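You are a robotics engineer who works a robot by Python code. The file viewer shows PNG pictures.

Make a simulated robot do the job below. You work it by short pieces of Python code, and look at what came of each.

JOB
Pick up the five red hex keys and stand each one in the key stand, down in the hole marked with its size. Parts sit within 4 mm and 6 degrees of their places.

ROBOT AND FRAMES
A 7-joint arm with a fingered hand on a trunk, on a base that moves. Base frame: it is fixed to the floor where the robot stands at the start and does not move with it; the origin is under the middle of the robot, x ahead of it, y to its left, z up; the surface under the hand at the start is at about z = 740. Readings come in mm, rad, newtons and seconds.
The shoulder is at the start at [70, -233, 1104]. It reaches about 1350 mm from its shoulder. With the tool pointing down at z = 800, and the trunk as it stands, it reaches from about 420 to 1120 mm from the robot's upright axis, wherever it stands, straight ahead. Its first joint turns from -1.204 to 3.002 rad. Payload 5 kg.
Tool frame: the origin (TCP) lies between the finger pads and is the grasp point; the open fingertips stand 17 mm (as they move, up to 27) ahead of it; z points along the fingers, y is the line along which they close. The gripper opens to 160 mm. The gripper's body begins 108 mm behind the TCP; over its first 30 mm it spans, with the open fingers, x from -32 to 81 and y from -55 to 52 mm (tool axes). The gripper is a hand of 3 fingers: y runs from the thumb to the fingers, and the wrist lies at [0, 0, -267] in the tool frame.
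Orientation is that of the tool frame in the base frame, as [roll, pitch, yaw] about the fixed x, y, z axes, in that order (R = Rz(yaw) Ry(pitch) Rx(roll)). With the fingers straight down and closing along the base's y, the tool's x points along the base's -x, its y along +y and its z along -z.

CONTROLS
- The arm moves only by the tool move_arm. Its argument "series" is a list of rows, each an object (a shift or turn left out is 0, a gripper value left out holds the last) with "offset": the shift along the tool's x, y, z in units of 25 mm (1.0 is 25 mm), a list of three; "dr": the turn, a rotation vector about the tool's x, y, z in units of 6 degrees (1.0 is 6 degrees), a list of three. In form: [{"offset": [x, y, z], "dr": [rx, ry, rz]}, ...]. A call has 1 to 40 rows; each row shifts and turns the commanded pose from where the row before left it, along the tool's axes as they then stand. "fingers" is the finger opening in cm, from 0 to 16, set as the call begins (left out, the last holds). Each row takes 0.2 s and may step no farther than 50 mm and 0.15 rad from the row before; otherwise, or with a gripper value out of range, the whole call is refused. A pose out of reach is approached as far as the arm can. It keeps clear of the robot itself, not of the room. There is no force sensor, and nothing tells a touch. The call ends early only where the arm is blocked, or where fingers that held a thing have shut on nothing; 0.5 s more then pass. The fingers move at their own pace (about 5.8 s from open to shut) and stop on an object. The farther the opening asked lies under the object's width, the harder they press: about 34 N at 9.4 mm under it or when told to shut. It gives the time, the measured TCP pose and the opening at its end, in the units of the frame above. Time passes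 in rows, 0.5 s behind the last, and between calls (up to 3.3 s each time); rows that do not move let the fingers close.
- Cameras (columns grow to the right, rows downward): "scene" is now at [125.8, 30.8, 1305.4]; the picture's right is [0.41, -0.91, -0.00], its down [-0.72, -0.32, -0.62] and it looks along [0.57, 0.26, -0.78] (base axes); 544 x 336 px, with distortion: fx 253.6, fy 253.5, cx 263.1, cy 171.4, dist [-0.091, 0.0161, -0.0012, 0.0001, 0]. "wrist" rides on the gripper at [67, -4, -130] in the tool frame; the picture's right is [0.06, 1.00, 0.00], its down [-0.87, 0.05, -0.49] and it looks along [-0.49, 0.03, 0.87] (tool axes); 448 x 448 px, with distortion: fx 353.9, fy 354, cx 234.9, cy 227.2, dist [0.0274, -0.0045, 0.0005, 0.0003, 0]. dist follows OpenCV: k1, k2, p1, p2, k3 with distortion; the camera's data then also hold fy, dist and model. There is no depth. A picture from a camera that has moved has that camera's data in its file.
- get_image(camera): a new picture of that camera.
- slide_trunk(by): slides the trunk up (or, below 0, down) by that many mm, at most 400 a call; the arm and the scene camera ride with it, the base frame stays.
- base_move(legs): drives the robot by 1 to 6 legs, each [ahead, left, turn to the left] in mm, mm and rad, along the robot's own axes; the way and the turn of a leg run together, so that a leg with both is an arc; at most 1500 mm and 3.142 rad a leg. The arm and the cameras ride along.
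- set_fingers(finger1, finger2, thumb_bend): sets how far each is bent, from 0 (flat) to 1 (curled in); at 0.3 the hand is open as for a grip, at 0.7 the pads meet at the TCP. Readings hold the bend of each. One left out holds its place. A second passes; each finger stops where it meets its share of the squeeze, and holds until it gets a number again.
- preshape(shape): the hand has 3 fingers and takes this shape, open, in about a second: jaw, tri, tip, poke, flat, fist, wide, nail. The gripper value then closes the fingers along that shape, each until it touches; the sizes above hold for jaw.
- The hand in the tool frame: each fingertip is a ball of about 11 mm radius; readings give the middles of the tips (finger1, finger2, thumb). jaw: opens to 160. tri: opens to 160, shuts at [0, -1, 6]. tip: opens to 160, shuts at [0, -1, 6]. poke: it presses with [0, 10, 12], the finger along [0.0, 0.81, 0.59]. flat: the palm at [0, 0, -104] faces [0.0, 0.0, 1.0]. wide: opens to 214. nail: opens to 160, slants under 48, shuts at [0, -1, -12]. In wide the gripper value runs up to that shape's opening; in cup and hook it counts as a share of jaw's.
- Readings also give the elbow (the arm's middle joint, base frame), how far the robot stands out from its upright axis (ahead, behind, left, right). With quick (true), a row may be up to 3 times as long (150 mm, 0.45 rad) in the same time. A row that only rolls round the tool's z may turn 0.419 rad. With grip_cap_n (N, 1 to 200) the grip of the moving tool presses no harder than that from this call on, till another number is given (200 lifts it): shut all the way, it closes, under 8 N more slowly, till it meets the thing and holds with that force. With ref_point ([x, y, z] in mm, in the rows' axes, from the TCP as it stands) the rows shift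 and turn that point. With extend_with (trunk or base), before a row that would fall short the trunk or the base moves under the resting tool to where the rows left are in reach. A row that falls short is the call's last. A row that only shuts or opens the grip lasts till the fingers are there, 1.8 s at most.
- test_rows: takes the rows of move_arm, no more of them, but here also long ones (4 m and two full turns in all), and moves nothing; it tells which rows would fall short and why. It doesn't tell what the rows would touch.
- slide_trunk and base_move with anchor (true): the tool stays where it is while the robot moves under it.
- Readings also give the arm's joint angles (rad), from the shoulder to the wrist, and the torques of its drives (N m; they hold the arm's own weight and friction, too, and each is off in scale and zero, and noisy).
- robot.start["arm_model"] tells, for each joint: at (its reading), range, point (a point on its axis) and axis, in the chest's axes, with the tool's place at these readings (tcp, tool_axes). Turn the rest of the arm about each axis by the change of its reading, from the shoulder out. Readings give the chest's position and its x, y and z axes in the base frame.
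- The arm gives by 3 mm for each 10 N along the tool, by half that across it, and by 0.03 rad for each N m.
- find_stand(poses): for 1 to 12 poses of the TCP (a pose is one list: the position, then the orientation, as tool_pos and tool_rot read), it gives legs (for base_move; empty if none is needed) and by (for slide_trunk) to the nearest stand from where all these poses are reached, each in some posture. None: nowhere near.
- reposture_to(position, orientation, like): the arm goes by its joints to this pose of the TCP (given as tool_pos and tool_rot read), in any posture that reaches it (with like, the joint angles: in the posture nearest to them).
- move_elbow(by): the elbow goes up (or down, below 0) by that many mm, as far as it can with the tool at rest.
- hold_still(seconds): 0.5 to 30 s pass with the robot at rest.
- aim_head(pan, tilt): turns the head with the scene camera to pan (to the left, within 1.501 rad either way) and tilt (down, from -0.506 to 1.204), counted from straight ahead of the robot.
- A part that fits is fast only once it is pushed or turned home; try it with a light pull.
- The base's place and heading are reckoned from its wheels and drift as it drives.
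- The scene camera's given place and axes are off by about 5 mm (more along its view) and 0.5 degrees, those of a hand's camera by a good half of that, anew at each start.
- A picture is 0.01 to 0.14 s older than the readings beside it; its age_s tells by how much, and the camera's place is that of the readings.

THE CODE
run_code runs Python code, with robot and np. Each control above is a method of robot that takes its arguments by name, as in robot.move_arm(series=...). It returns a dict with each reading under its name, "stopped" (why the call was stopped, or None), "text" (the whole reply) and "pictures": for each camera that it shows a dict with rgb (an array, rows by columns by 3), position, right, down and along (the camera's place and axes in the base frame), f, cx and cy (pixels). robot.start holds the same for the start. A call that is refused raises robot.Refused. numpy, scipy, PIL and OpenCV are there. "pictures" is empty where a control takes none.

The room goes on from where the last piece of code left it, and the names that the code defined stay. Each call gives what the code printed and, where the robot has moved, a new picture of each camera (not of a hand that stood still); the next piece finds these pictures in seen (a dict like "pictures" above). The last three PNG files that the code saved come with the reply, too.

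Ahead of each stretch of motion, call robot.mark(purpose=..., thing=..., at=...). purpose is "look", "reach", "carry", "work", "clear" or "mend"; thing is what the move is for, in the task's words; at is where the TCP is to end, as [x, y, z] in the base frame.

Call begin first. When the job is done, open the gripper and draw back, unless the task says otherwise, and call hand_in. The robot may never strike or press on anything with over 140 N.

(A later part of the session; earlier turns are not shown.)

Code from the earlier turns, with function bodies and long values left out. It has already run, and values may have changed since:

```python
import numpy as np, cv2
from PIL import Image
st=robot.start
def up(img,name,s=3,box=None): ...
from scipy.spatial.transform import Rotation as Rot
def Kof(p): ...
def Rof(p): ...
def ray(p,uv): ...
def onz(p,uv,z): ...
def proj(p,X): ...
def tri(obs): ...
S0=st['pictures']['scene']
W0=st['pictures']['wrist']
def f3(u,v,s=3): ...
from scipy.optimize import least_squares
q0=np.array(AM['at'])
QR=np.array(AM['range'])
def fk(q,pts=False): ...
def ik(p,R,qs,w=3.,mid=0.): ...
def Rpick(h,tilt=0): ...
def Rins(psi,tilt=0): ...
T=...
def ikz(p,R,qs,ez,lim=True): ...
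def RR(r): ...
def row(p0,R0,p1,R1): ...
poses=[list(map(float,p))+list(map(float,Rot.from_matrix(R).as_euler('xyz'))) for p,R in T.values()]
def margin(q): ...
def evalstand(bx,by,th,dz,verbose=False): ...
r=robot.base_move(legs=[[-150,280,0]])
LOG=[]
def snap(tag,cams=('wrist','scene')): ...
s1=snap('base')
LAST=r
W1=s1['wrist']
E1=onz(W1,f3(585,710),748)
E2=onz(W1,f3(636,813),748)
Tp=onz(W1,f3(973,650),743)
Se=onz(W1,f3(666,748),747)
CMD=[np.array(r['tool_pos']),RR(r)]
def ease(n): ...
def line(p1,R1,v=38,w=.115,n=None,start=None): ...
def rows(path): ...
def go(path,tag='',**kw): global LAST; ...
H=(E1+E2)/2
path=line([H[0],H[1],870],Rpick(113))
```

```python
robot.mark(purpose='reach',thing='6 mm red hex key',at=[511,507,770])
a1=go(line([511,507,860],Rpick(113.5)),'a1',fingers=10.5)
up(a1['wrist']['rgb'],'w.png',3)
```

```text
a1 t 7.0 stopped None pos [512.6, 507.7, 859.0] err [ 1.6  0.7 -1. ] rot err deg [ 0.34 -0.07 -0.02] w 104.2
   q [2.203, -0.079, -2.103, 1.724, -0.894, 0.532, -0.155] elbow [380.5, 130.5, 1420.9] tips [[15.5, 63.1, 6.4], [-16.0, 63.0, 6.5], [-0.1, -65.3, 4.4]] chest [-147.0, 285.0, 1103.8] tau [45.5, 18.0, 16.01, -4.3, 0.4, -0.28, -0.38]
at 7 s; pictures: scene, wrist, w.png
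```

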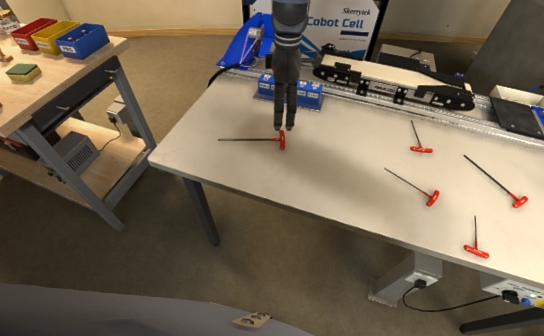

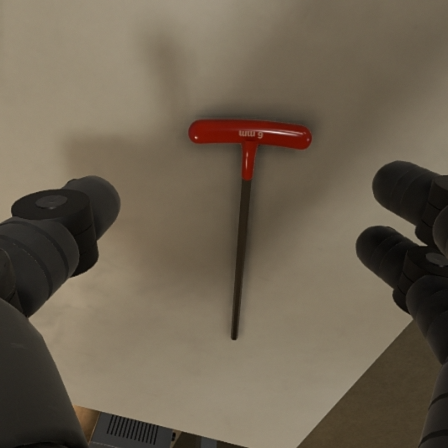

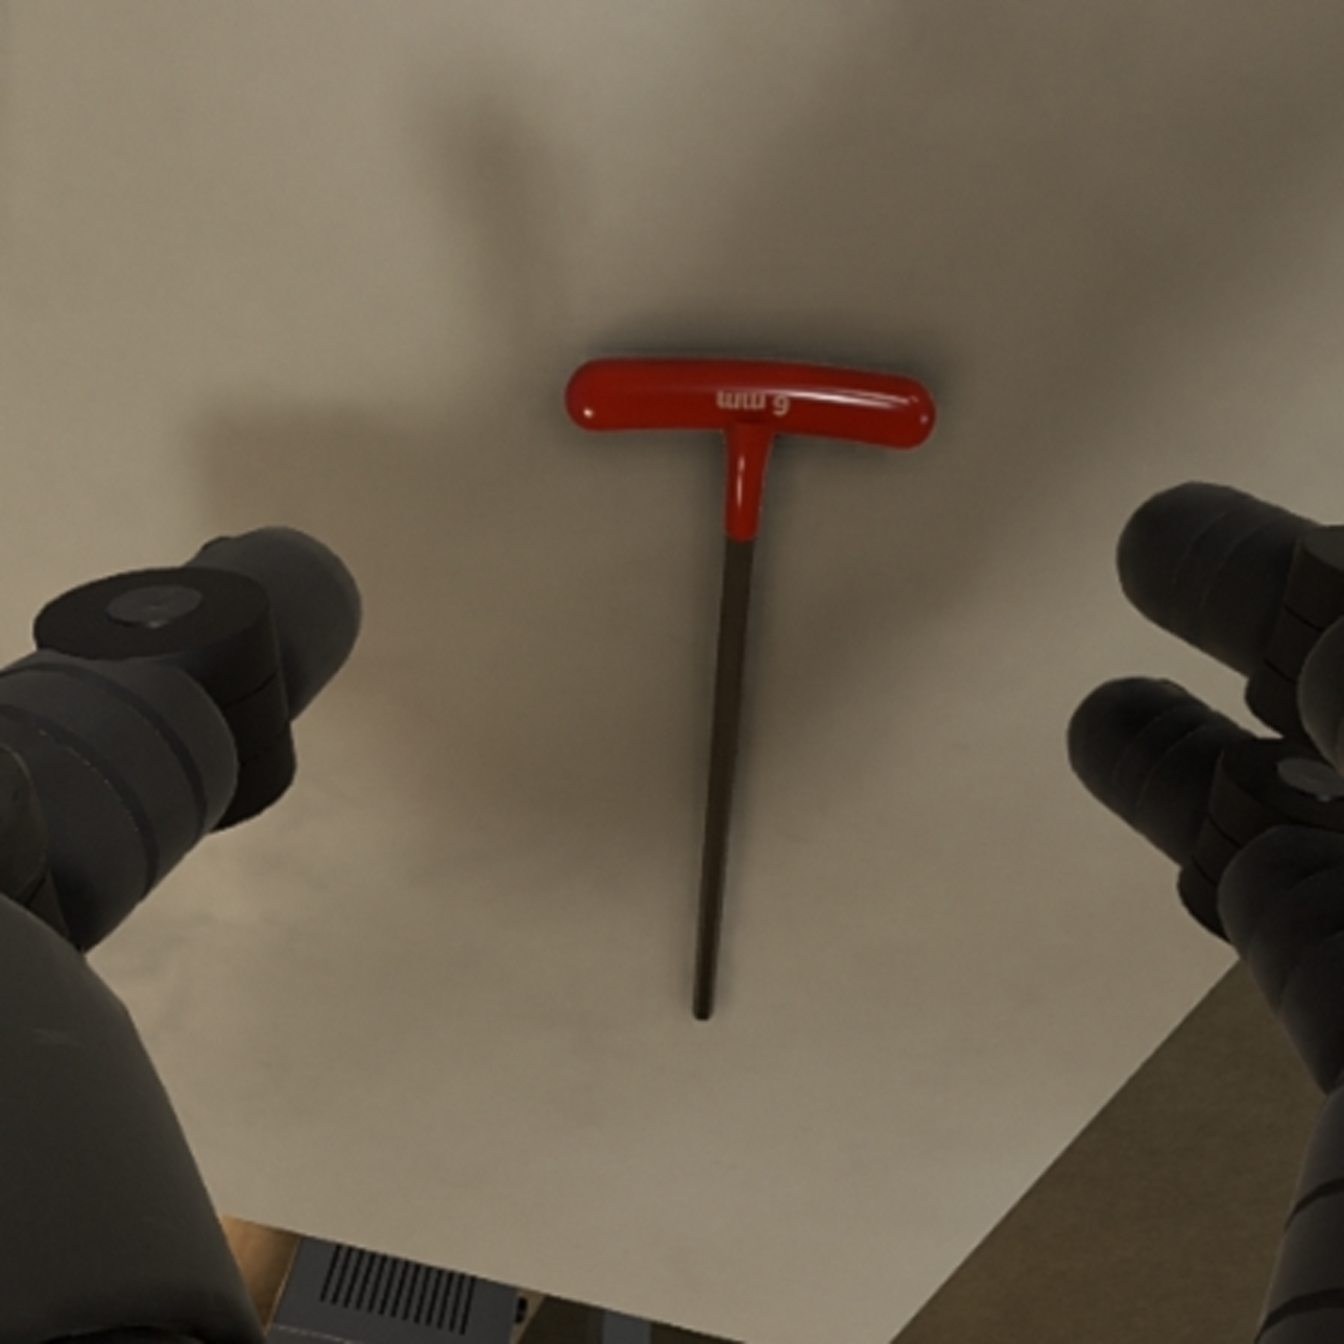

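```python
W=a1['wrist']
def toolcam(d):
    p=d['wrist'];R=RR(d['r']);t=np.array(d['r']['tool_pos'])
    return R.T@(p['position']-t),R.T@Rof(p)
s0={'wrist':W0,'scene':S0,'r':st}
for d in (s0,s1,a1): 
    c,Rc=toolcam(d);print(c,np.round(Rc.T,4).tolist())
def ballpts(p,C,r,n=60):
    d=np.array(C,float)-p['position'];D=np.linalg.norm(d);d/=D
    u=np.cross(d,p['right']);u/=np.linalg.norm(u);v=np.cross(d,u);a=np.linspace(0,2*np.pi,n,endpoint=False)
    rr=D*np.tan(np.arcsin(r/D));return proj(p,C+rr*(np.outer(np.cos(a),u)+np.outer(np.sin(a),v)))
def show(p,name,pts=(),s=3,box=None,gain=1.):
    img=p['rgb'];box=box or (0,0,img.shape[1],img.shape[0])
    box=[max(0,int(box[0])),max(0,int(box[1])),int(box[2]),int(box[3])]
    im=cv2.resize(np.ascontiguousarray(img[box[1]:box[3],box[0]:box[2]]),None,fx=s,fy=s,interpolation=cv2.INTER_CUBIC)
    im=np.clip(im*gain,0,255).astype(np.uint8)
    for P in pts:
        for u,v in np.atleast_2d(P): cv2.circle(im,(int(round((u-box[0]+.5)*s-.5)),int(round((v-box[1]+.5)*s-.5))),2,(0,255,0),-1)
    if name: Image.fromarray(im).save(name)
    return im
t=np.array(a1['r']['tool_pos']);R=RR(a1['r'])
show(W,'w.png',[ballpts(W,t+R@np.array(f),11) for f in [[15,63,6.3],[-15,63,6.3],[0,-64.5,5]]],gain=1.5)
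for k,a,b in [('end thumb',(636,813),(601,395)),('end fing',(585,710),(902,413)),('tip',(973,650),(703,1018)),('sleeve',(666,748),(741,538))]:
    X,e=tri([(W1,f3(*a)),(W,f3(*b))]);print(k,X,e,R.T@(X-t))
```

```text
[  65.1    -3.74 -130.8 ] [[0.0623, 0.998, -0.0013], [-0.8699, 0.0537, -0.4902], [-0.4892, 0.0317, 0.8716]]
[  65.95   -4.89 -130.14] [[0.0627, 0.998, -0.002], [-0.8692, 0.0537, -0.4916], [-0.4905, 0.0326, 0.8708]]
[  66.92   -3.17 -130.53] [[0.0597, 0.9982, 0.0009], [-0.8697, 0.0524, -0.4907], [-0.49, 0.0286, 0.8713]]
end thumb [537.33 517.82 748.44] [4.21, 4.21] [  1.13 -26.32 110.66]
end fing [474.07 489.68 748.76] [3.38, 3.38] [  1.73  42.91 110.08]
tip [426.17 685.15 746.28] [3.3, 3.3] [-196.63    8.98  113.68]
sleeve [493.07 532.75 750.25] [3.6, 3.6] [-30.21   8.32 108.88]
at 7 s; pictures: w.png
```

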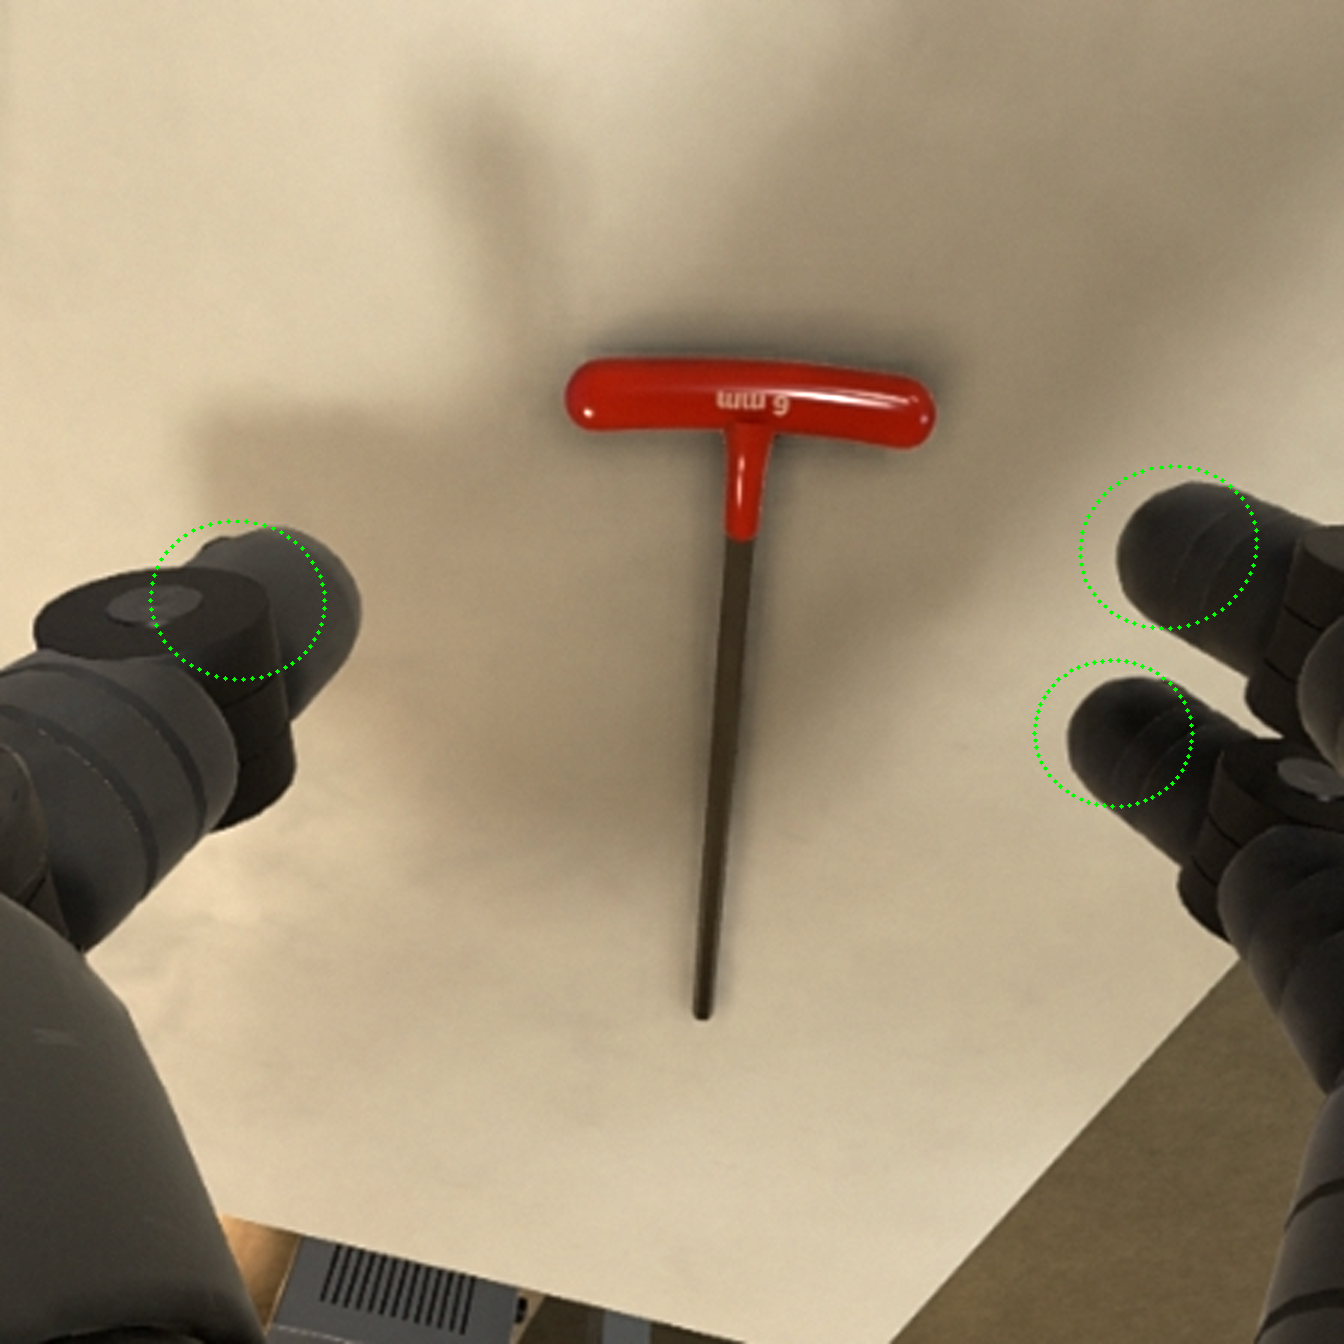

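```python
from scipy.ndimage import map_coordinates, gaussian_filter1d
def camdirs(p,UV):
    n=cv2.undistortPoints(np.array(UV,float).reshape(-1,1,2),Kof(p),np.array(p['dist'],float)).reshape(-1,2)
    d=np.c_[n,np.ones(len(n))];return d/np.linalg.norm(d,axis=1)[:,None]
def campx(p,c):
    c=np.atleast_2d(c);x=c[:,0]/c[:,2];y=c[:,1]/c[:,2];k1,k2,p1,p2,k3=p['dist'];r2=x*x+y*y;g=1+k1*r2+k2*r2**2
    return np.c_[p['f']*(x*g+2*p1*x*y+p2*(r2+2*x*x))+p['cx'],p['fy']*(y*g+p1*(r2+2*y*y)+2*p2*x*y)+p['cy']].squeeze()
def cone(p,c,a,ang):
    u=np.cross([0,1.,0],c);u/=np.linalg.norm(u);v=np.cross(c,u)
    return campx(p,c*np.cos(a)+np.sin(a)*(np.outer(np.cos(ang),u)+np.outer(np.sin(ang),v)))
def fitball(p,uv,rpx,a0,a1,ch=1,win=4):
    g=p['rgb'][...,ch].astype(float);c=camdirs(p,[uv])[0];a=np.arccos(c@camdirs(p,[(uv[0],uv[1]+rpx)])[0]);ang=np.radians(np.linspace(a0,a1,40))
    for it in range(3):
        P=cone(p,c,a,ang);N=P-campx(p,c);N/=np.linalg.norm(N,axis=1)[:,None];s=np.arange(-win,win+.01,.1);Q=[]
        for x,n in zip(P,N):
            v=map_coordinates(g,[x[1]+s*n[1],x[0]+s*n[0]],order=1,mode='nearest');dv=gaussian_filter1d(v,5,order=1);Q.append(x+n*s[np.argmax(dv)])
        D=camdirs(p,Q)
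        def f(z):
            cc=np.array([z[0],z[1],1]);cc/=np.linalg.norm(cc);return (np.arccos(np.clip(D@cc,-1,1))-z[2])*p['f']
        o=least_squares(f,[c[0]/c[2],c[1]/c[2],a],loss='soft_l1',f_scale=.2);c=np.array([o.x[0],o.x[1],1]);c/=np.linalg.norm(c);a=o.x[2];win=max(2,win-1)
    return campx(p,c),a,np.array(Q),float(np.std(o.fun))
fb={}
fb['a1','th']=fitball(W,f3(272,605),26,-85,50);fb['a1','f1']=fitball(W,f3(1198,555),24,125,280);fb['a1','f2']=fitball(W,f3(1138,742),21,135,285)
fb['s1','th']=fitball(W1,f3(68,595),26,-80,40);fb['s1','f2']=fitball(W1,f3(1318,750),21,150,280)
fb['a1','A1']=fitball(W,f3(602,395),12,90,270);fb['a1','A2']=fitball(W,f3(900,413),12,-80,100)
fb['s1','A1']=fitball(W1,f3(636,813),4.4,-20,140,win=2);fb['s1','A2']=fitball(W1,f3(585,711),4.4,170,330,win=2)
for k,v in fb.items(): print(k,v[0],v[1]*354,v[3])
show(W,'w.png',[v[2] for k,v in fb.items() if k[0]=='a1'],gain=1.5,box=(0,90,448,320),s=4)
show(W1,'k.png',[v[2] for k,v in fb.items() if k[0]=='s1'],gain=1.5,box=(0,150,448,400),s=4);
```

```text
('a1', 'th') [ 89.67 203.64] 26.31291035217963 0.18665828291871037
('a1', 'f1') [398.18 185.32] 22.128822733866134 0.15403157965802036
('a1', 'f2') [378.57 247.21] 20.296471598963567 0.1380690127688964
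('s1', 'th') [ 22.82 199.97] 24.9461402984458 0.23865013345968655
('s1', 'f2') [439.88 250.67] 19.76159644098301 0.19302817596813793
('a1', 'A1') [199.46 131.87] 11.053742927096065 0.2927721753868569
('a1', 'A2') [299.81 137.81] 10.732151500395798 0.2911595402986313
('s1', 'A1') [211.31 270.3 ] 4.613655842735294 0.17642789569925835
('s1', 'A2') [195.01 236.9 ] 4.787887989381371 0.14616631728953053
at 7 s; pictures: w.png, k.png
```

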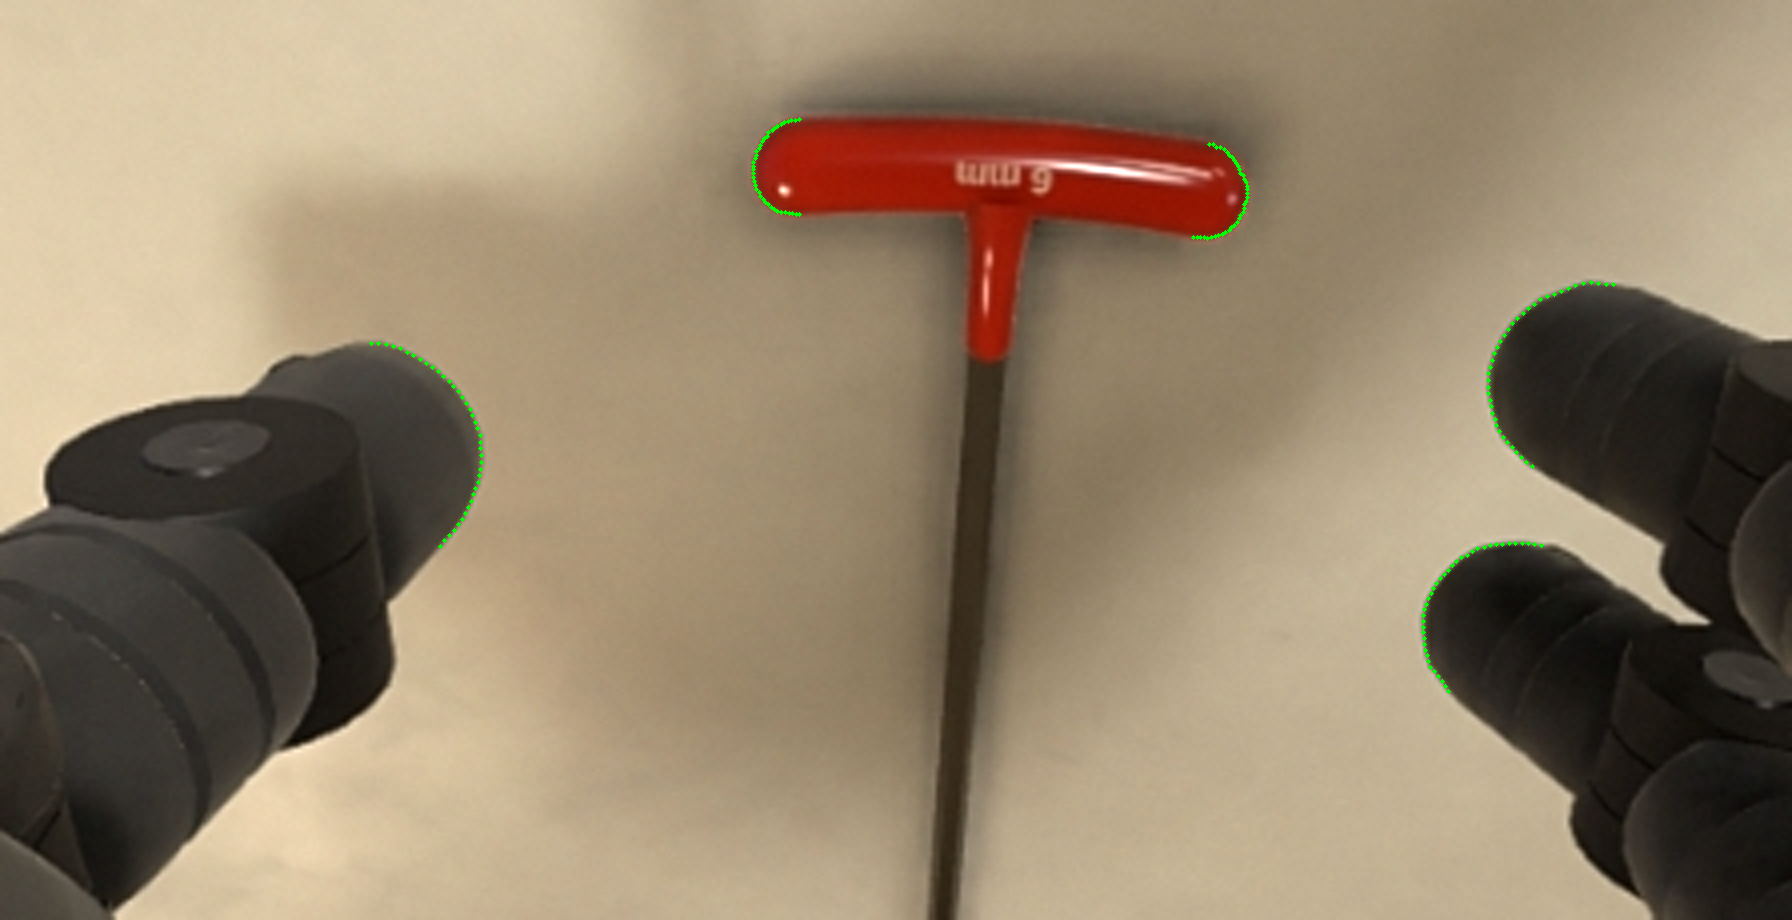

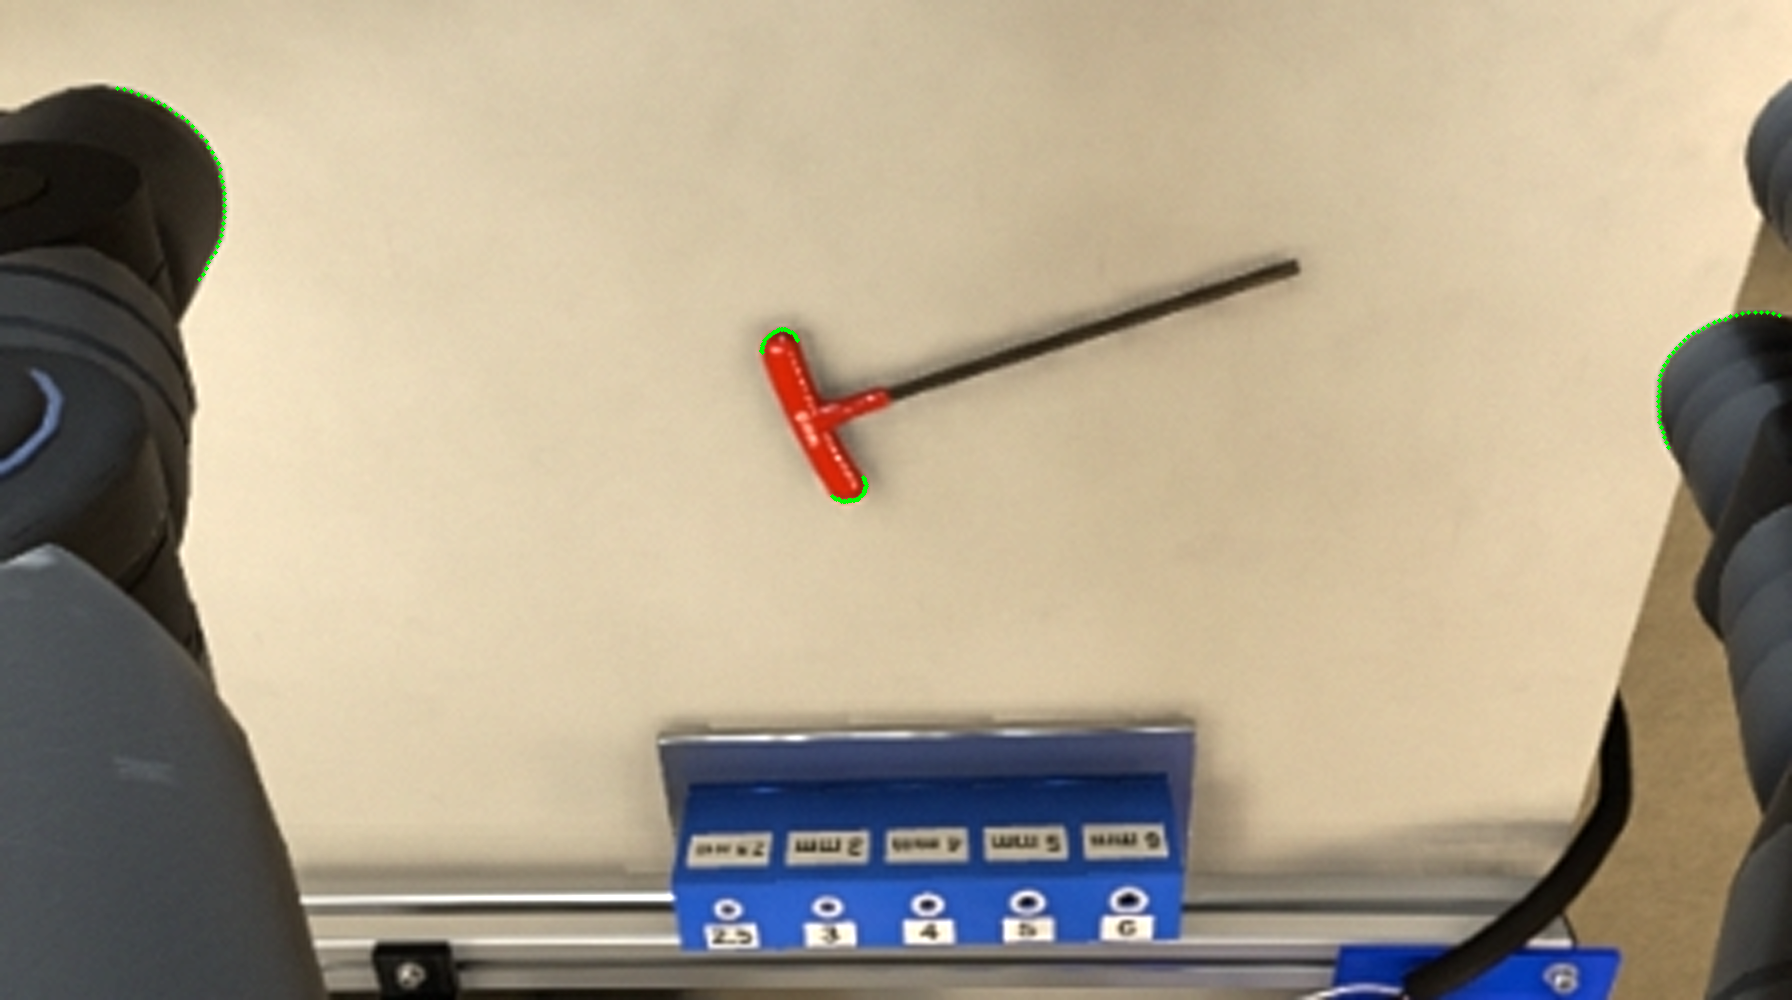

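```python
V={'s1':s1,'a1':a1}
OBS=[('s1','A1',fb['s1','A1'][0],.4),('s1','A2',fb['s1','A2'][0],.4),('a1','A1',fb['a1','A1'][0],.4),('a1','A2',fb['a1','A2'][0],.4),
     ('s1','At',f3(973,650),.5),('a1','At',f3(703,1017),.6),('s1','As',f3(666,748),.7),('a1','As',f3(741,536),1.)]
FOB=[(fb['a1','th'][0],[0,-64.5,5]),(fb['a1','f1'][0],[15.2,62.9,6.4]),(fb['a1','f2'][0],[-15.2,62.9,6.4]),(fb['s1','th'][0],[0,-91.8,5]),(fb['s1','f2'][0],[-15.2,90.4,6.4])]
PTS={}
def nominal():
    L=[toolcam(d) for d in LOG if 'tool_pos' in d['r']]+[toolcam(s0)]
    return np.mean([l[0] for l in L]+[[67,-4,-130]]*2,0),Rot.from_matrix([l[1] for l in L]).mean().as_matrix()
def toolpose(d):
    c0,Rc0=nominal();p=d['wrist'];Ra=Rot.from_matrix(Rof(p)@Rc0.T).as_matrix();ta=p['position']-Ra@c0
    return (ta+np.array(d['r']['tool_pos']))/2,Rot.from_matrix([Ra,RR(d['r'])]).mean().as_matrix()
EXTRA=lambda P:[]
def BA(verbose=True):
    global CAMC,CAMR
    c0,Rc0=nominal();vs=sorted({o[0] for o in OBS});ns=sorted({o[1] for o in OBS});TP={v:toolpose(V[v]) for v in vs}
    X0=[]
    for n in ns:
        ob=[(V[o[0]]['wrist'],o[2]) for o in OBS if o[1]==n]
        X0.append(PTS[n] if n in PTS else onz(*ob[-1],770))
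    def un(x): return c0+x[:3],Rot.from_rotvec(x[3:6]/1000).as_matrix()@Rc0,dict(zip(vs,x[6:6+6*len(vs)].reshape(-1,6))),dict(zip(ns,x[6+6*len(vs):].reshape(-1,3)))
    def f(x):
        c,Rc,dv,P=un(x);res=[]
        PO={v:(TP[v][0]+dv[v][:3],Rot.from_rotvec(dv[v][3:]/1000).as_matrix()@TP[v][1]) for v in vs}
        C=np.array([PO[v][1].T@(P[n]-PO[v][0]) for v,n,uv,s in OBS])
        res+=list(((campx(W0,(C-c)@Rc)-np.array([o[2] for o in OBS]))/np.array([o[3] for o in OBS])[:,None]).ravel())
        res+=list(((campx(W0,(np.array([o[1] for o in FOB])-c)@Rc)-np.array([o[0] for o in FOB]))/1.).ravel())
        res+=list(x[:3]/3)+list(x[3:6]/5)
        for v in vs: res+=list(dv[v][:3]/.5)+list(dv[v][3:]/1.5)
        return np.array(res+list(EXTRA(P)))
    o=least_squares(f,np.r_[np.zeros(6+6*len(vs)),np.ravel(X0)])
    CAMC,CAMR,dv,P=un(o.x);PTS.update(P);sd=np.sqrt(np.diag(np.linalg.pinv(o.jac.T@o.jac)))
    for v in vs: V[v]['pose']=(TP[v][0]+dv[v][:3],Rot.from_rotvec(dv[v][3:]/1000).as_matrix()@TP[v][1])
    print('cam',o.x[:6],'sd',sd[:6],'chi2',round(2*o.cost,1),'dof',len(o.fun)-len(o.x))
    for i,n in enumerate(ns):
        if verbose is True or n[0] in verbose: print(n,P[n],sd[6+6*len(vs)+3*i:][:3])
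    print('big res',[(ob[:2],np.round(o.fun[2*i:2*i+2],1)) for i,ob in enumerate(OBS) if np.abs(o.fun[2*i:2*i+2]).max()>1.5],'fing',o.fun[2*len(OBS):2*len(OBS)+2*len(FOB)])
def cam(d):
    t,R=d.get('pose') or toolpose(d);p=dict(d['wrist']);Rc=R@CAMR
    p.update(position=t+R@CAMC,right=Rc[:,0],down=Rc[:,1],along=Rc[:,2]);return p
BA()
H=(PTS['A1']+PTS['A2'])/2;print(H,np.linalg.norm(PTS['A1']-PTS['A2']),np.linalg.norm(H-PTS['At']),np.degrees(np.arctan2(*(PTS['At']-H)[1::-1])))
```

```text
cam [ 1.59 -3.44  0.58  1.57 -0.04  2.6 ] sd [0.63 0.53 0.46 2.45 4.3  2.22] chi2 2.7 dof 14
A1 [540.21 515.78 743.57] [0.6  0.81 3.49]
A2 [476.55 487.99 744.22] [0.83 0.59 2.83]
As [495.69 530.75 745.37] [0.91 1.   3.23]
At [428.66 684.26 742.53] [1.   1.36 2.63]
big res [] fing [ 0.01 -0.15  0.04 -0.07  0.43  0.24 -0.15 -0.08 -0.48 -0.06]
[508.38 501.89 743.89] 69.46552094688616 199.04242700016627 113.6122816914401
at 7 s; pictures: none, as the robot has not moved
```

```python
Rg=Rpick(113.6,4.5)
Hc=np.array([508.4,501.9,747.5])
pg=Hc-Rg@np.array([0,4,10.3]);print(pg)
bias=np.array([1.2,.7,-.8])
robot.mark(purpose='reach',thing='6 mm red hex key',at=[float(v) for v in pg])
a2=go(line(pg+[0,0,22]-bias,Rg,v=22),'a2',fingers=9.2)
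up(a2['wrist']['rgb'],'w.png',3)
```

```text
[512.39 502.76 757.77]
a2 t 8.4 stopped None pos [511.3, 502.2, 781.2] err [0.11 0.14 0.63] rot err deg [-0.1  -0.27 -0.14] w 91.2
   q [2.089, -0.051, -2.145, 1.749, -0.817, 0.417, -0.155] elbow [417.7, 113.7, 1361.5] tips [[14.5, 56.2, 4.7], [-15.2, 56.2, 6.5], [0.5, -58.1, 5.0]] chest [-147.0, 284.9, 1103.7] tau [46.9, 13.67, 17.46, -3.54, 0.68, -0.31, -0.38]
at 8 s; pictures: scene, wrist, w.png
```

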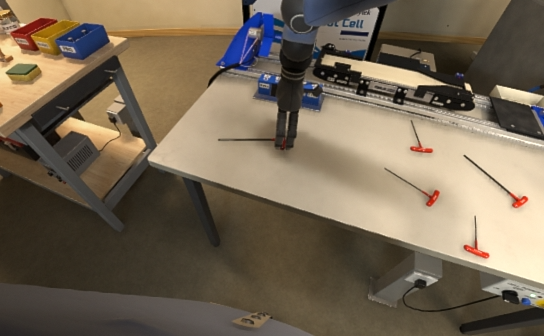

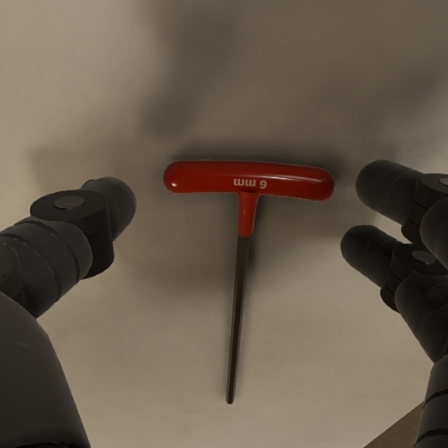

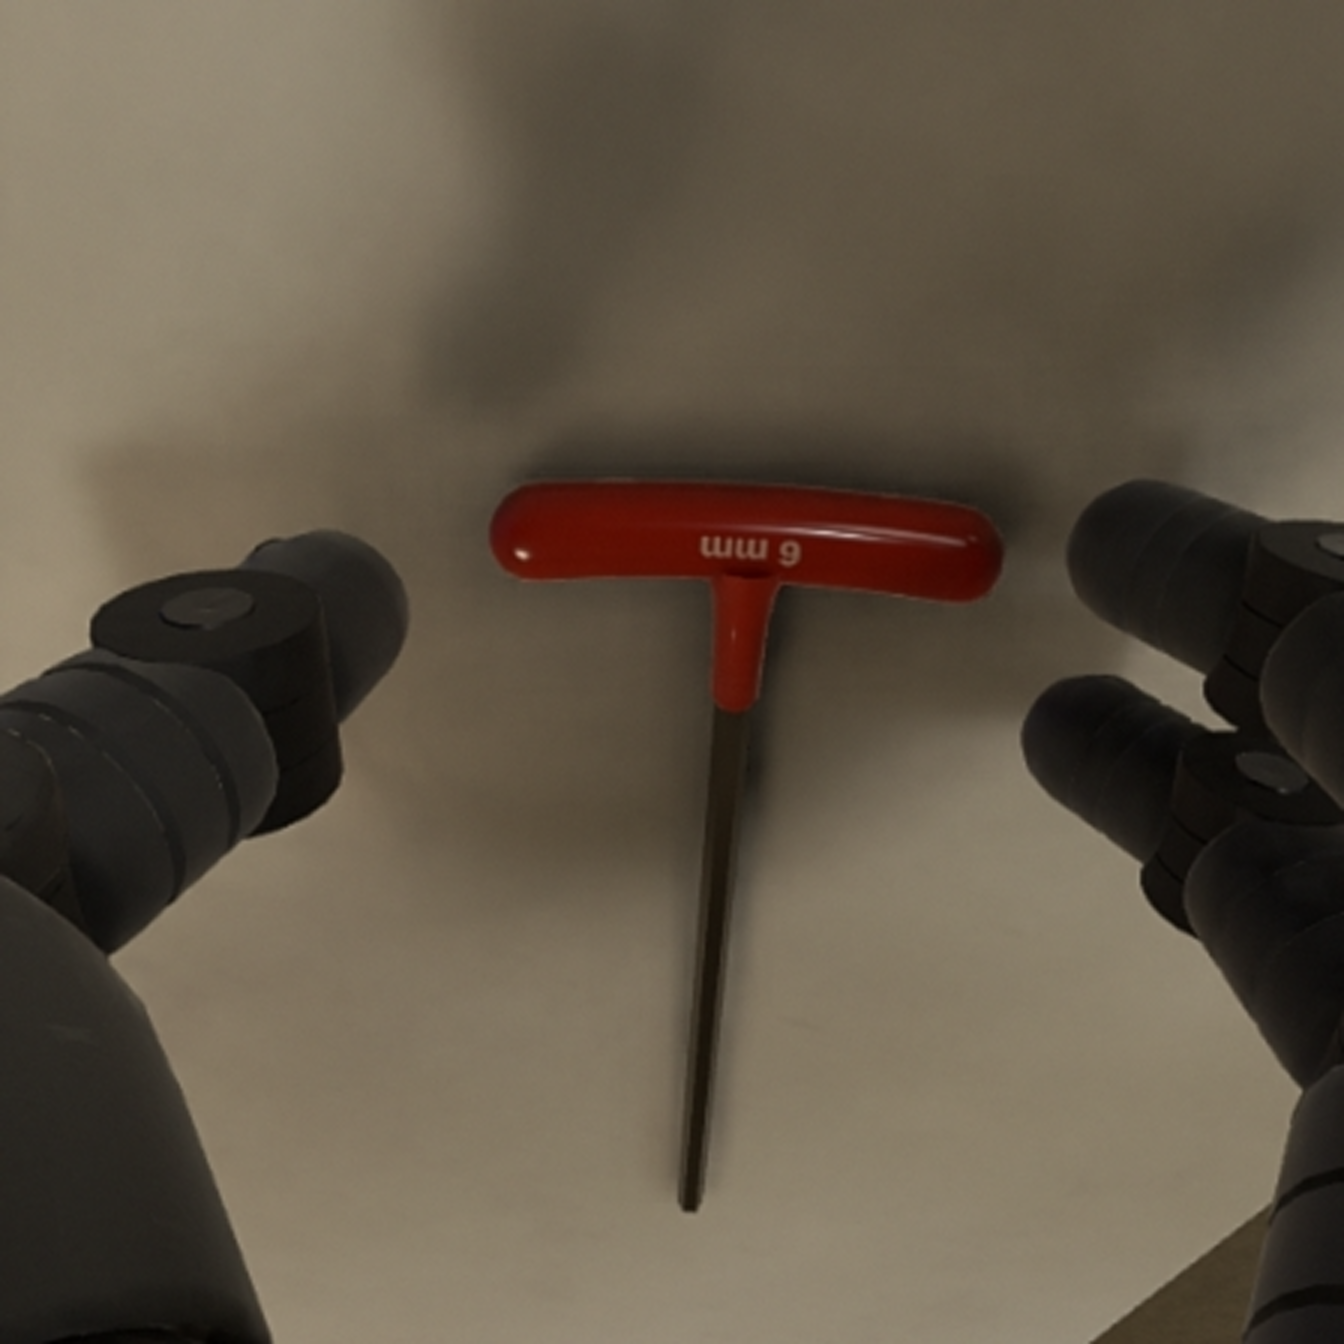

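```python
W=a2['wrist'];V['a2']=a2
fb['a2','A1']=fitball(W,f3(538,531),15,90,270);fb['a2','A2']=fitball(W,f3(958,552),15,-80,100)
fb['a2','th']=fitball(W,f3(322,610),26,-85,50);fb['a2','f1']=fitball(W,f3(1148,555),24,125,280);fb['a2','f2']=fitball(W,f3(1090,740),21,135,285)
for k,v in fb.items():
    if k[0]=='a2':print(k,v[0],v[1]*354,v[3])
OBS+=[('a2','A1',fb['a2','A1'][0],.4),('a2','A2',fb['a2','A2'][0],.4),('a2','At',f3(689,1207),.6),('a2','As',f3(734,703),1.5)]
FOB+=[(fb['a2','th'][0],[0,-58,5]),(fb['a2','f1'][0],[15.2,56.3,6.2]),(fb['a2','f2'][0],[-15.2,56.3,6.2])]
BA()
t,R=a2['pose']
for n in('A1','A2','At'):print(n,R.T@(PTS[n]-t))
print('r',fb['a2','A1'][1]*np.linalg.norm(PTS['A1']-cam(a2)['position']))
show(W,'w.png',[v[2] for k,v in fb.items() if k[0]=='a2'],gain=1.5,box=(140,130,360,260),s=7);
```

```text
('a2', 'A1') [178.72 177.29] 15.367743365270709 0.2916233585767476
('a2', 'A2') [318.03 184.95] 14.837192855152246 0.321588848785852
('a2', 'th') [105.97 204.56] 26.745390123229875 0.1822360598570314
('a2', 'f1') [381.33 184.48] 22.59236965490749 0.16482168339248604
('a2', 'f2') [363.42 246.57] 20.810568382775713 0.20243327114674073
cam [ 2.39 -3.13  0.52  2.18 -3.55  3.09] sd [0.44 0.47 0.35 2.27 2.79 2.  ] chi2 6.9 dof 28
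A1 [539.98 515.27 747.03] [0.42 0.74 1.86]
A2 [476.83 487.84 746.98] [0.65 0.49 1.57]
As [495.87 530.27 748.02] [0.72 0.92 1.98]
At [429.24 683.38 745.27] [0.79 1.1  1.48]
big res [] fing [ 0.03 -0.11 -0.35 -0.09  0.05  0.05  0.05 -0.   -0.89 -0.27 -0.58 -0.19  0.69  0.09  0.86  0.18]
A1 [  2.42 -31.2   33.76]
A2 [ 2.45 37.66 33.53]
At [-195.19    3.54   50.29]
r 7.724788791339159
at 8 s; pictures: w.png
```

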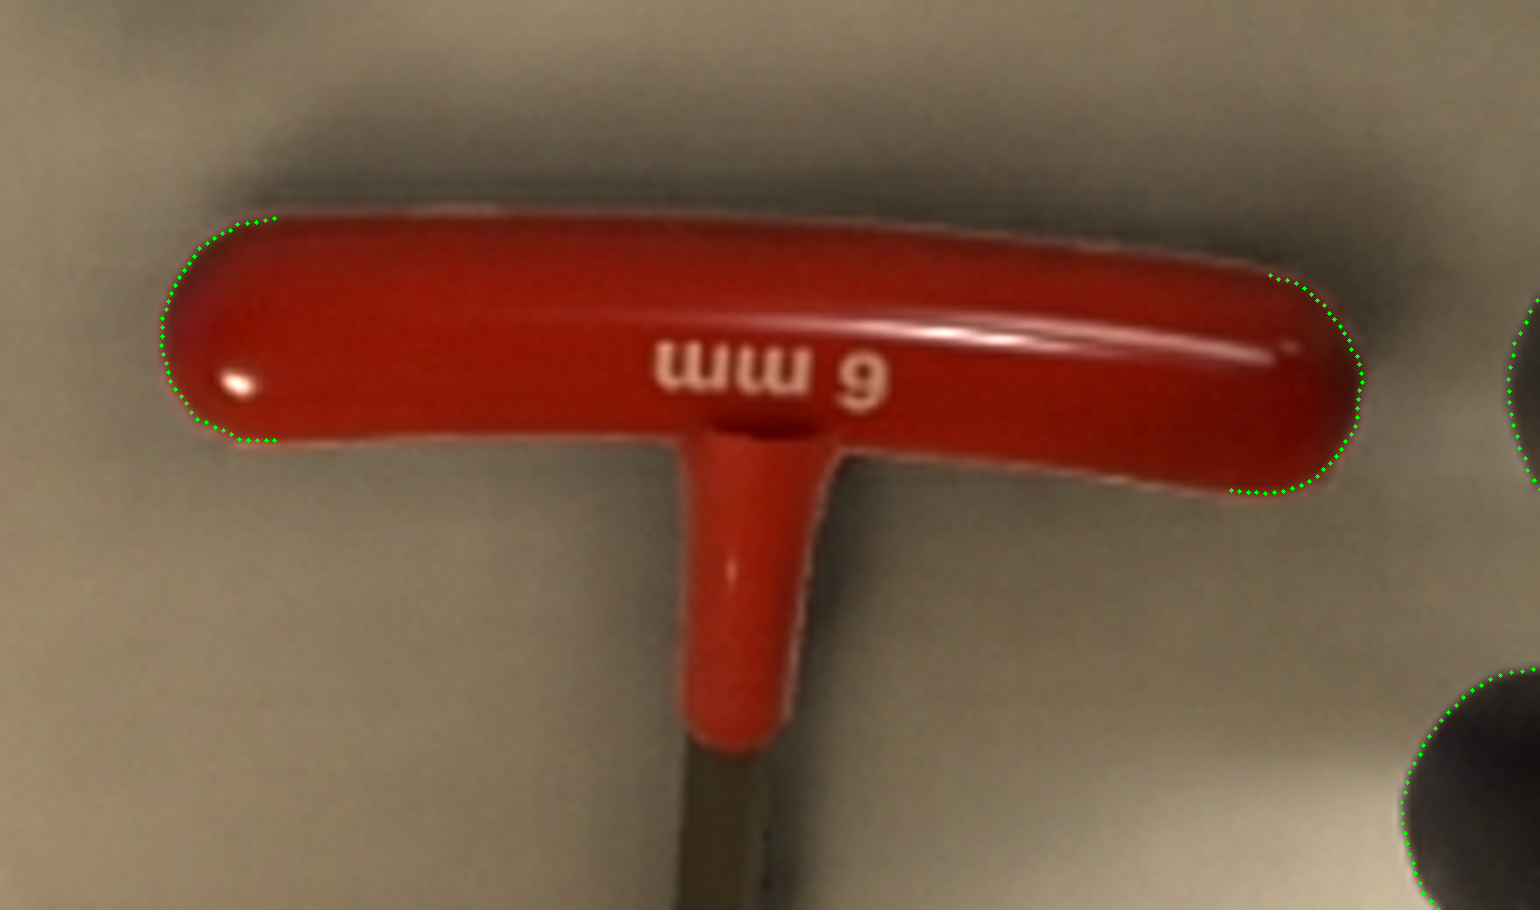

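```python
def cmd_for(d,p,R):
    t,Rm=d.get('pose') or toolpose(d)
    return CMD[0]+(np.array(p)-t),Rot.from_matrix(R@Rm.T@CMD[1]).as_matrix()
H=(PTS['A1']+PTS['A2'])/2;Rg=Rpick(113.5,4.5)
pg=H-Rg@np.array([-.4,4,11.2]);print(pg,a2['pose'][0])
a3=go(line(*cmd_for(a2,pg,Rg),n=4),'a3')
W=a3['wrist'];V['a3']=a3
for n,an in(('A1',(90,270)),('A2',(-80,100))):
    fb['a3',n]=fitball(W,proj(cam(a3),PTS[n]),17.5,*an);OBS.append(('a3',n,fb['a3',n][0],.4))
BA()
t,R=a3['pose']
for n in('A1','A2','At'):print(n,R.T@(PTS[n]-t))
show(W,'w.png',[v[2] for k,v in fb.items() if k[0]=='a3']+[proj(cam(a3),PTS['At'])],gain=1.5);
```

```text
[512.59 501.98 758.14] [511.29 502.69 780.75]
a3 t 9.6 stopped None pos [513.5, 501.1, 759.7] err [ 1.01 -0.25  1.74] rot err deg [-0.02  0.09  0.19] w 91.2
   q [2.059, -0.054, -2.157, 1.738, -0.808, 0.403, -0.171] elbow [424.7, 115.5, 1348.6] tips [[14.5, 56.2, 4.7], [-15.2, 56.2, 6.5], [0.5, -58.1, 5.0]] chest [-147.1, 284.8, 1103.8] tau [45.42, 12.5, 16.26, -2.89, 0.48, -0.46, -0.32]
cam [ 2.06 -3.28  0.49  2.14 -2.    2.89] sd [0.4  0.46 0.34 2.23 2.44 1.98] chi2 10.0 dof 32
A1 [540.28 515.47 745.83] [0.35 0.7  1.47]
A2 [476.77 487.77 745.99] [0.59 0.45 1.25]
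As [495.92 530.4  747.05] [0.69 0.9  1.77]
At [429.18 683.71 744.37] [0.75 1.03 1.23]
big res [] fing [ 0.02 -0.12 -0.37 -0.09  0.05  0.08  0.02 -0.02 -0.9  -0.24 -0.58 -0.2   0.68  0.09  0.87  0.21]
A1 [ -1.02 -30.94  14.1 ]
A2 [-1.35 38.35 14.4 ]
At [-199.      2.63   32.16]
at 10 s; pictures: scene, wrist, w.png
```

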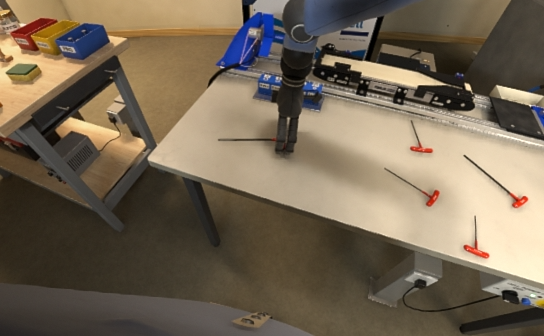

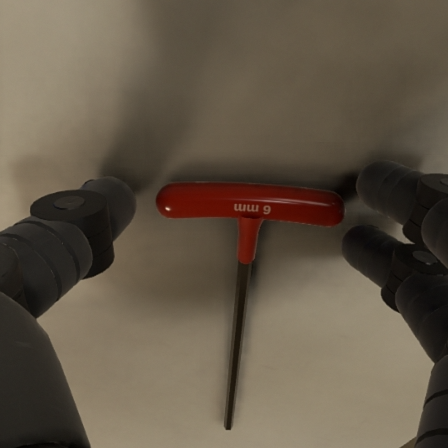

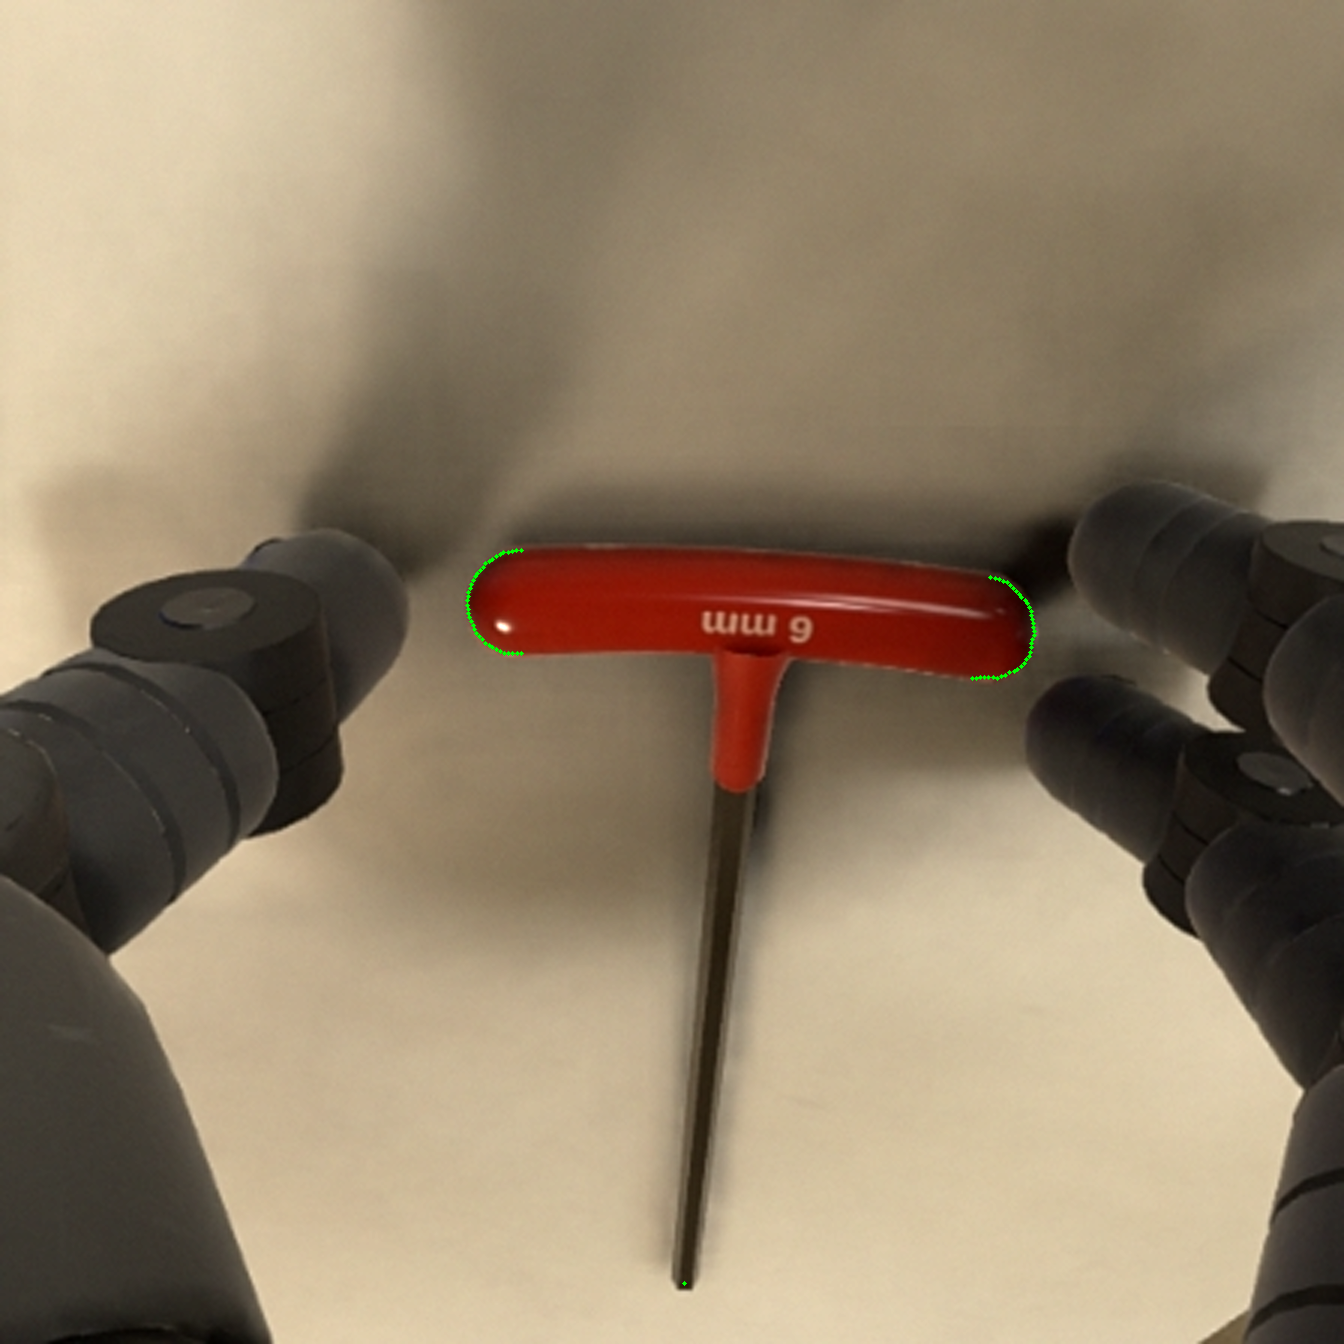

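```python
OBS.append(('a3','At',f3(684,1286),.6))
d=a3['pose'][1]@np.array([-.7,0,0])+[0,0,-2.0]
a4=go(line(CMD[0]+d,CMD[1],n=1),'a4')
a5=go(line(CMD[0],CMD[1],n=1),'a5',fingers=0,grip_cap_n=25)
Image.fromarray(np.vstack([show(x['wrist'],None,gain=1.5,box=(60,140,420,300),s=4) for x in(a4,a5)])).save('w.png')
```

```text
a4 t 10.0 stopped None pos [513.0, 501.4, 759.8] err [ 0.8  -0.59  3.78] rot err deg [-0.21  0.38  0.16] w 91.1
   q [2.058, -0.058, -2.159, 1.733, -0.812, 0.41, -0.173] elbow [423.5, 115.9, 1348.7] tips [[14.5, 56.2, 4.7], [-15.2, 56.2, 6.5], [0.5, -58.1, 5.0]] chest [-147.2, 284.6, 1103.8] tau [43.55, 11.86, 15.84, -2.75, 0.79, -0.6, -0.29]
a5 t 12.1 stopped None pos [513.6, 501.7, 759.9] err [ 1.4  -0.29  3.88] rot err deg [0.08 0.14 0.07] w 44.8
   q [2.058, -0.054, -2.157, 1.735, -0.81, 0.405, -0.173] elbow [423.2, 116.3, 1348.9] tips [[15.4, 33.7, 5.2], [-15.1, 26.8, 4.2], [1.1, -27.2, 2.0]] chest [-147.3, 284.6, 1103.8] tau [42.03, 10.69, 15.34, -0.42, 0.55, 0.14, -0.1]
at 12 s; pictures: scene, wrist, w.png
```

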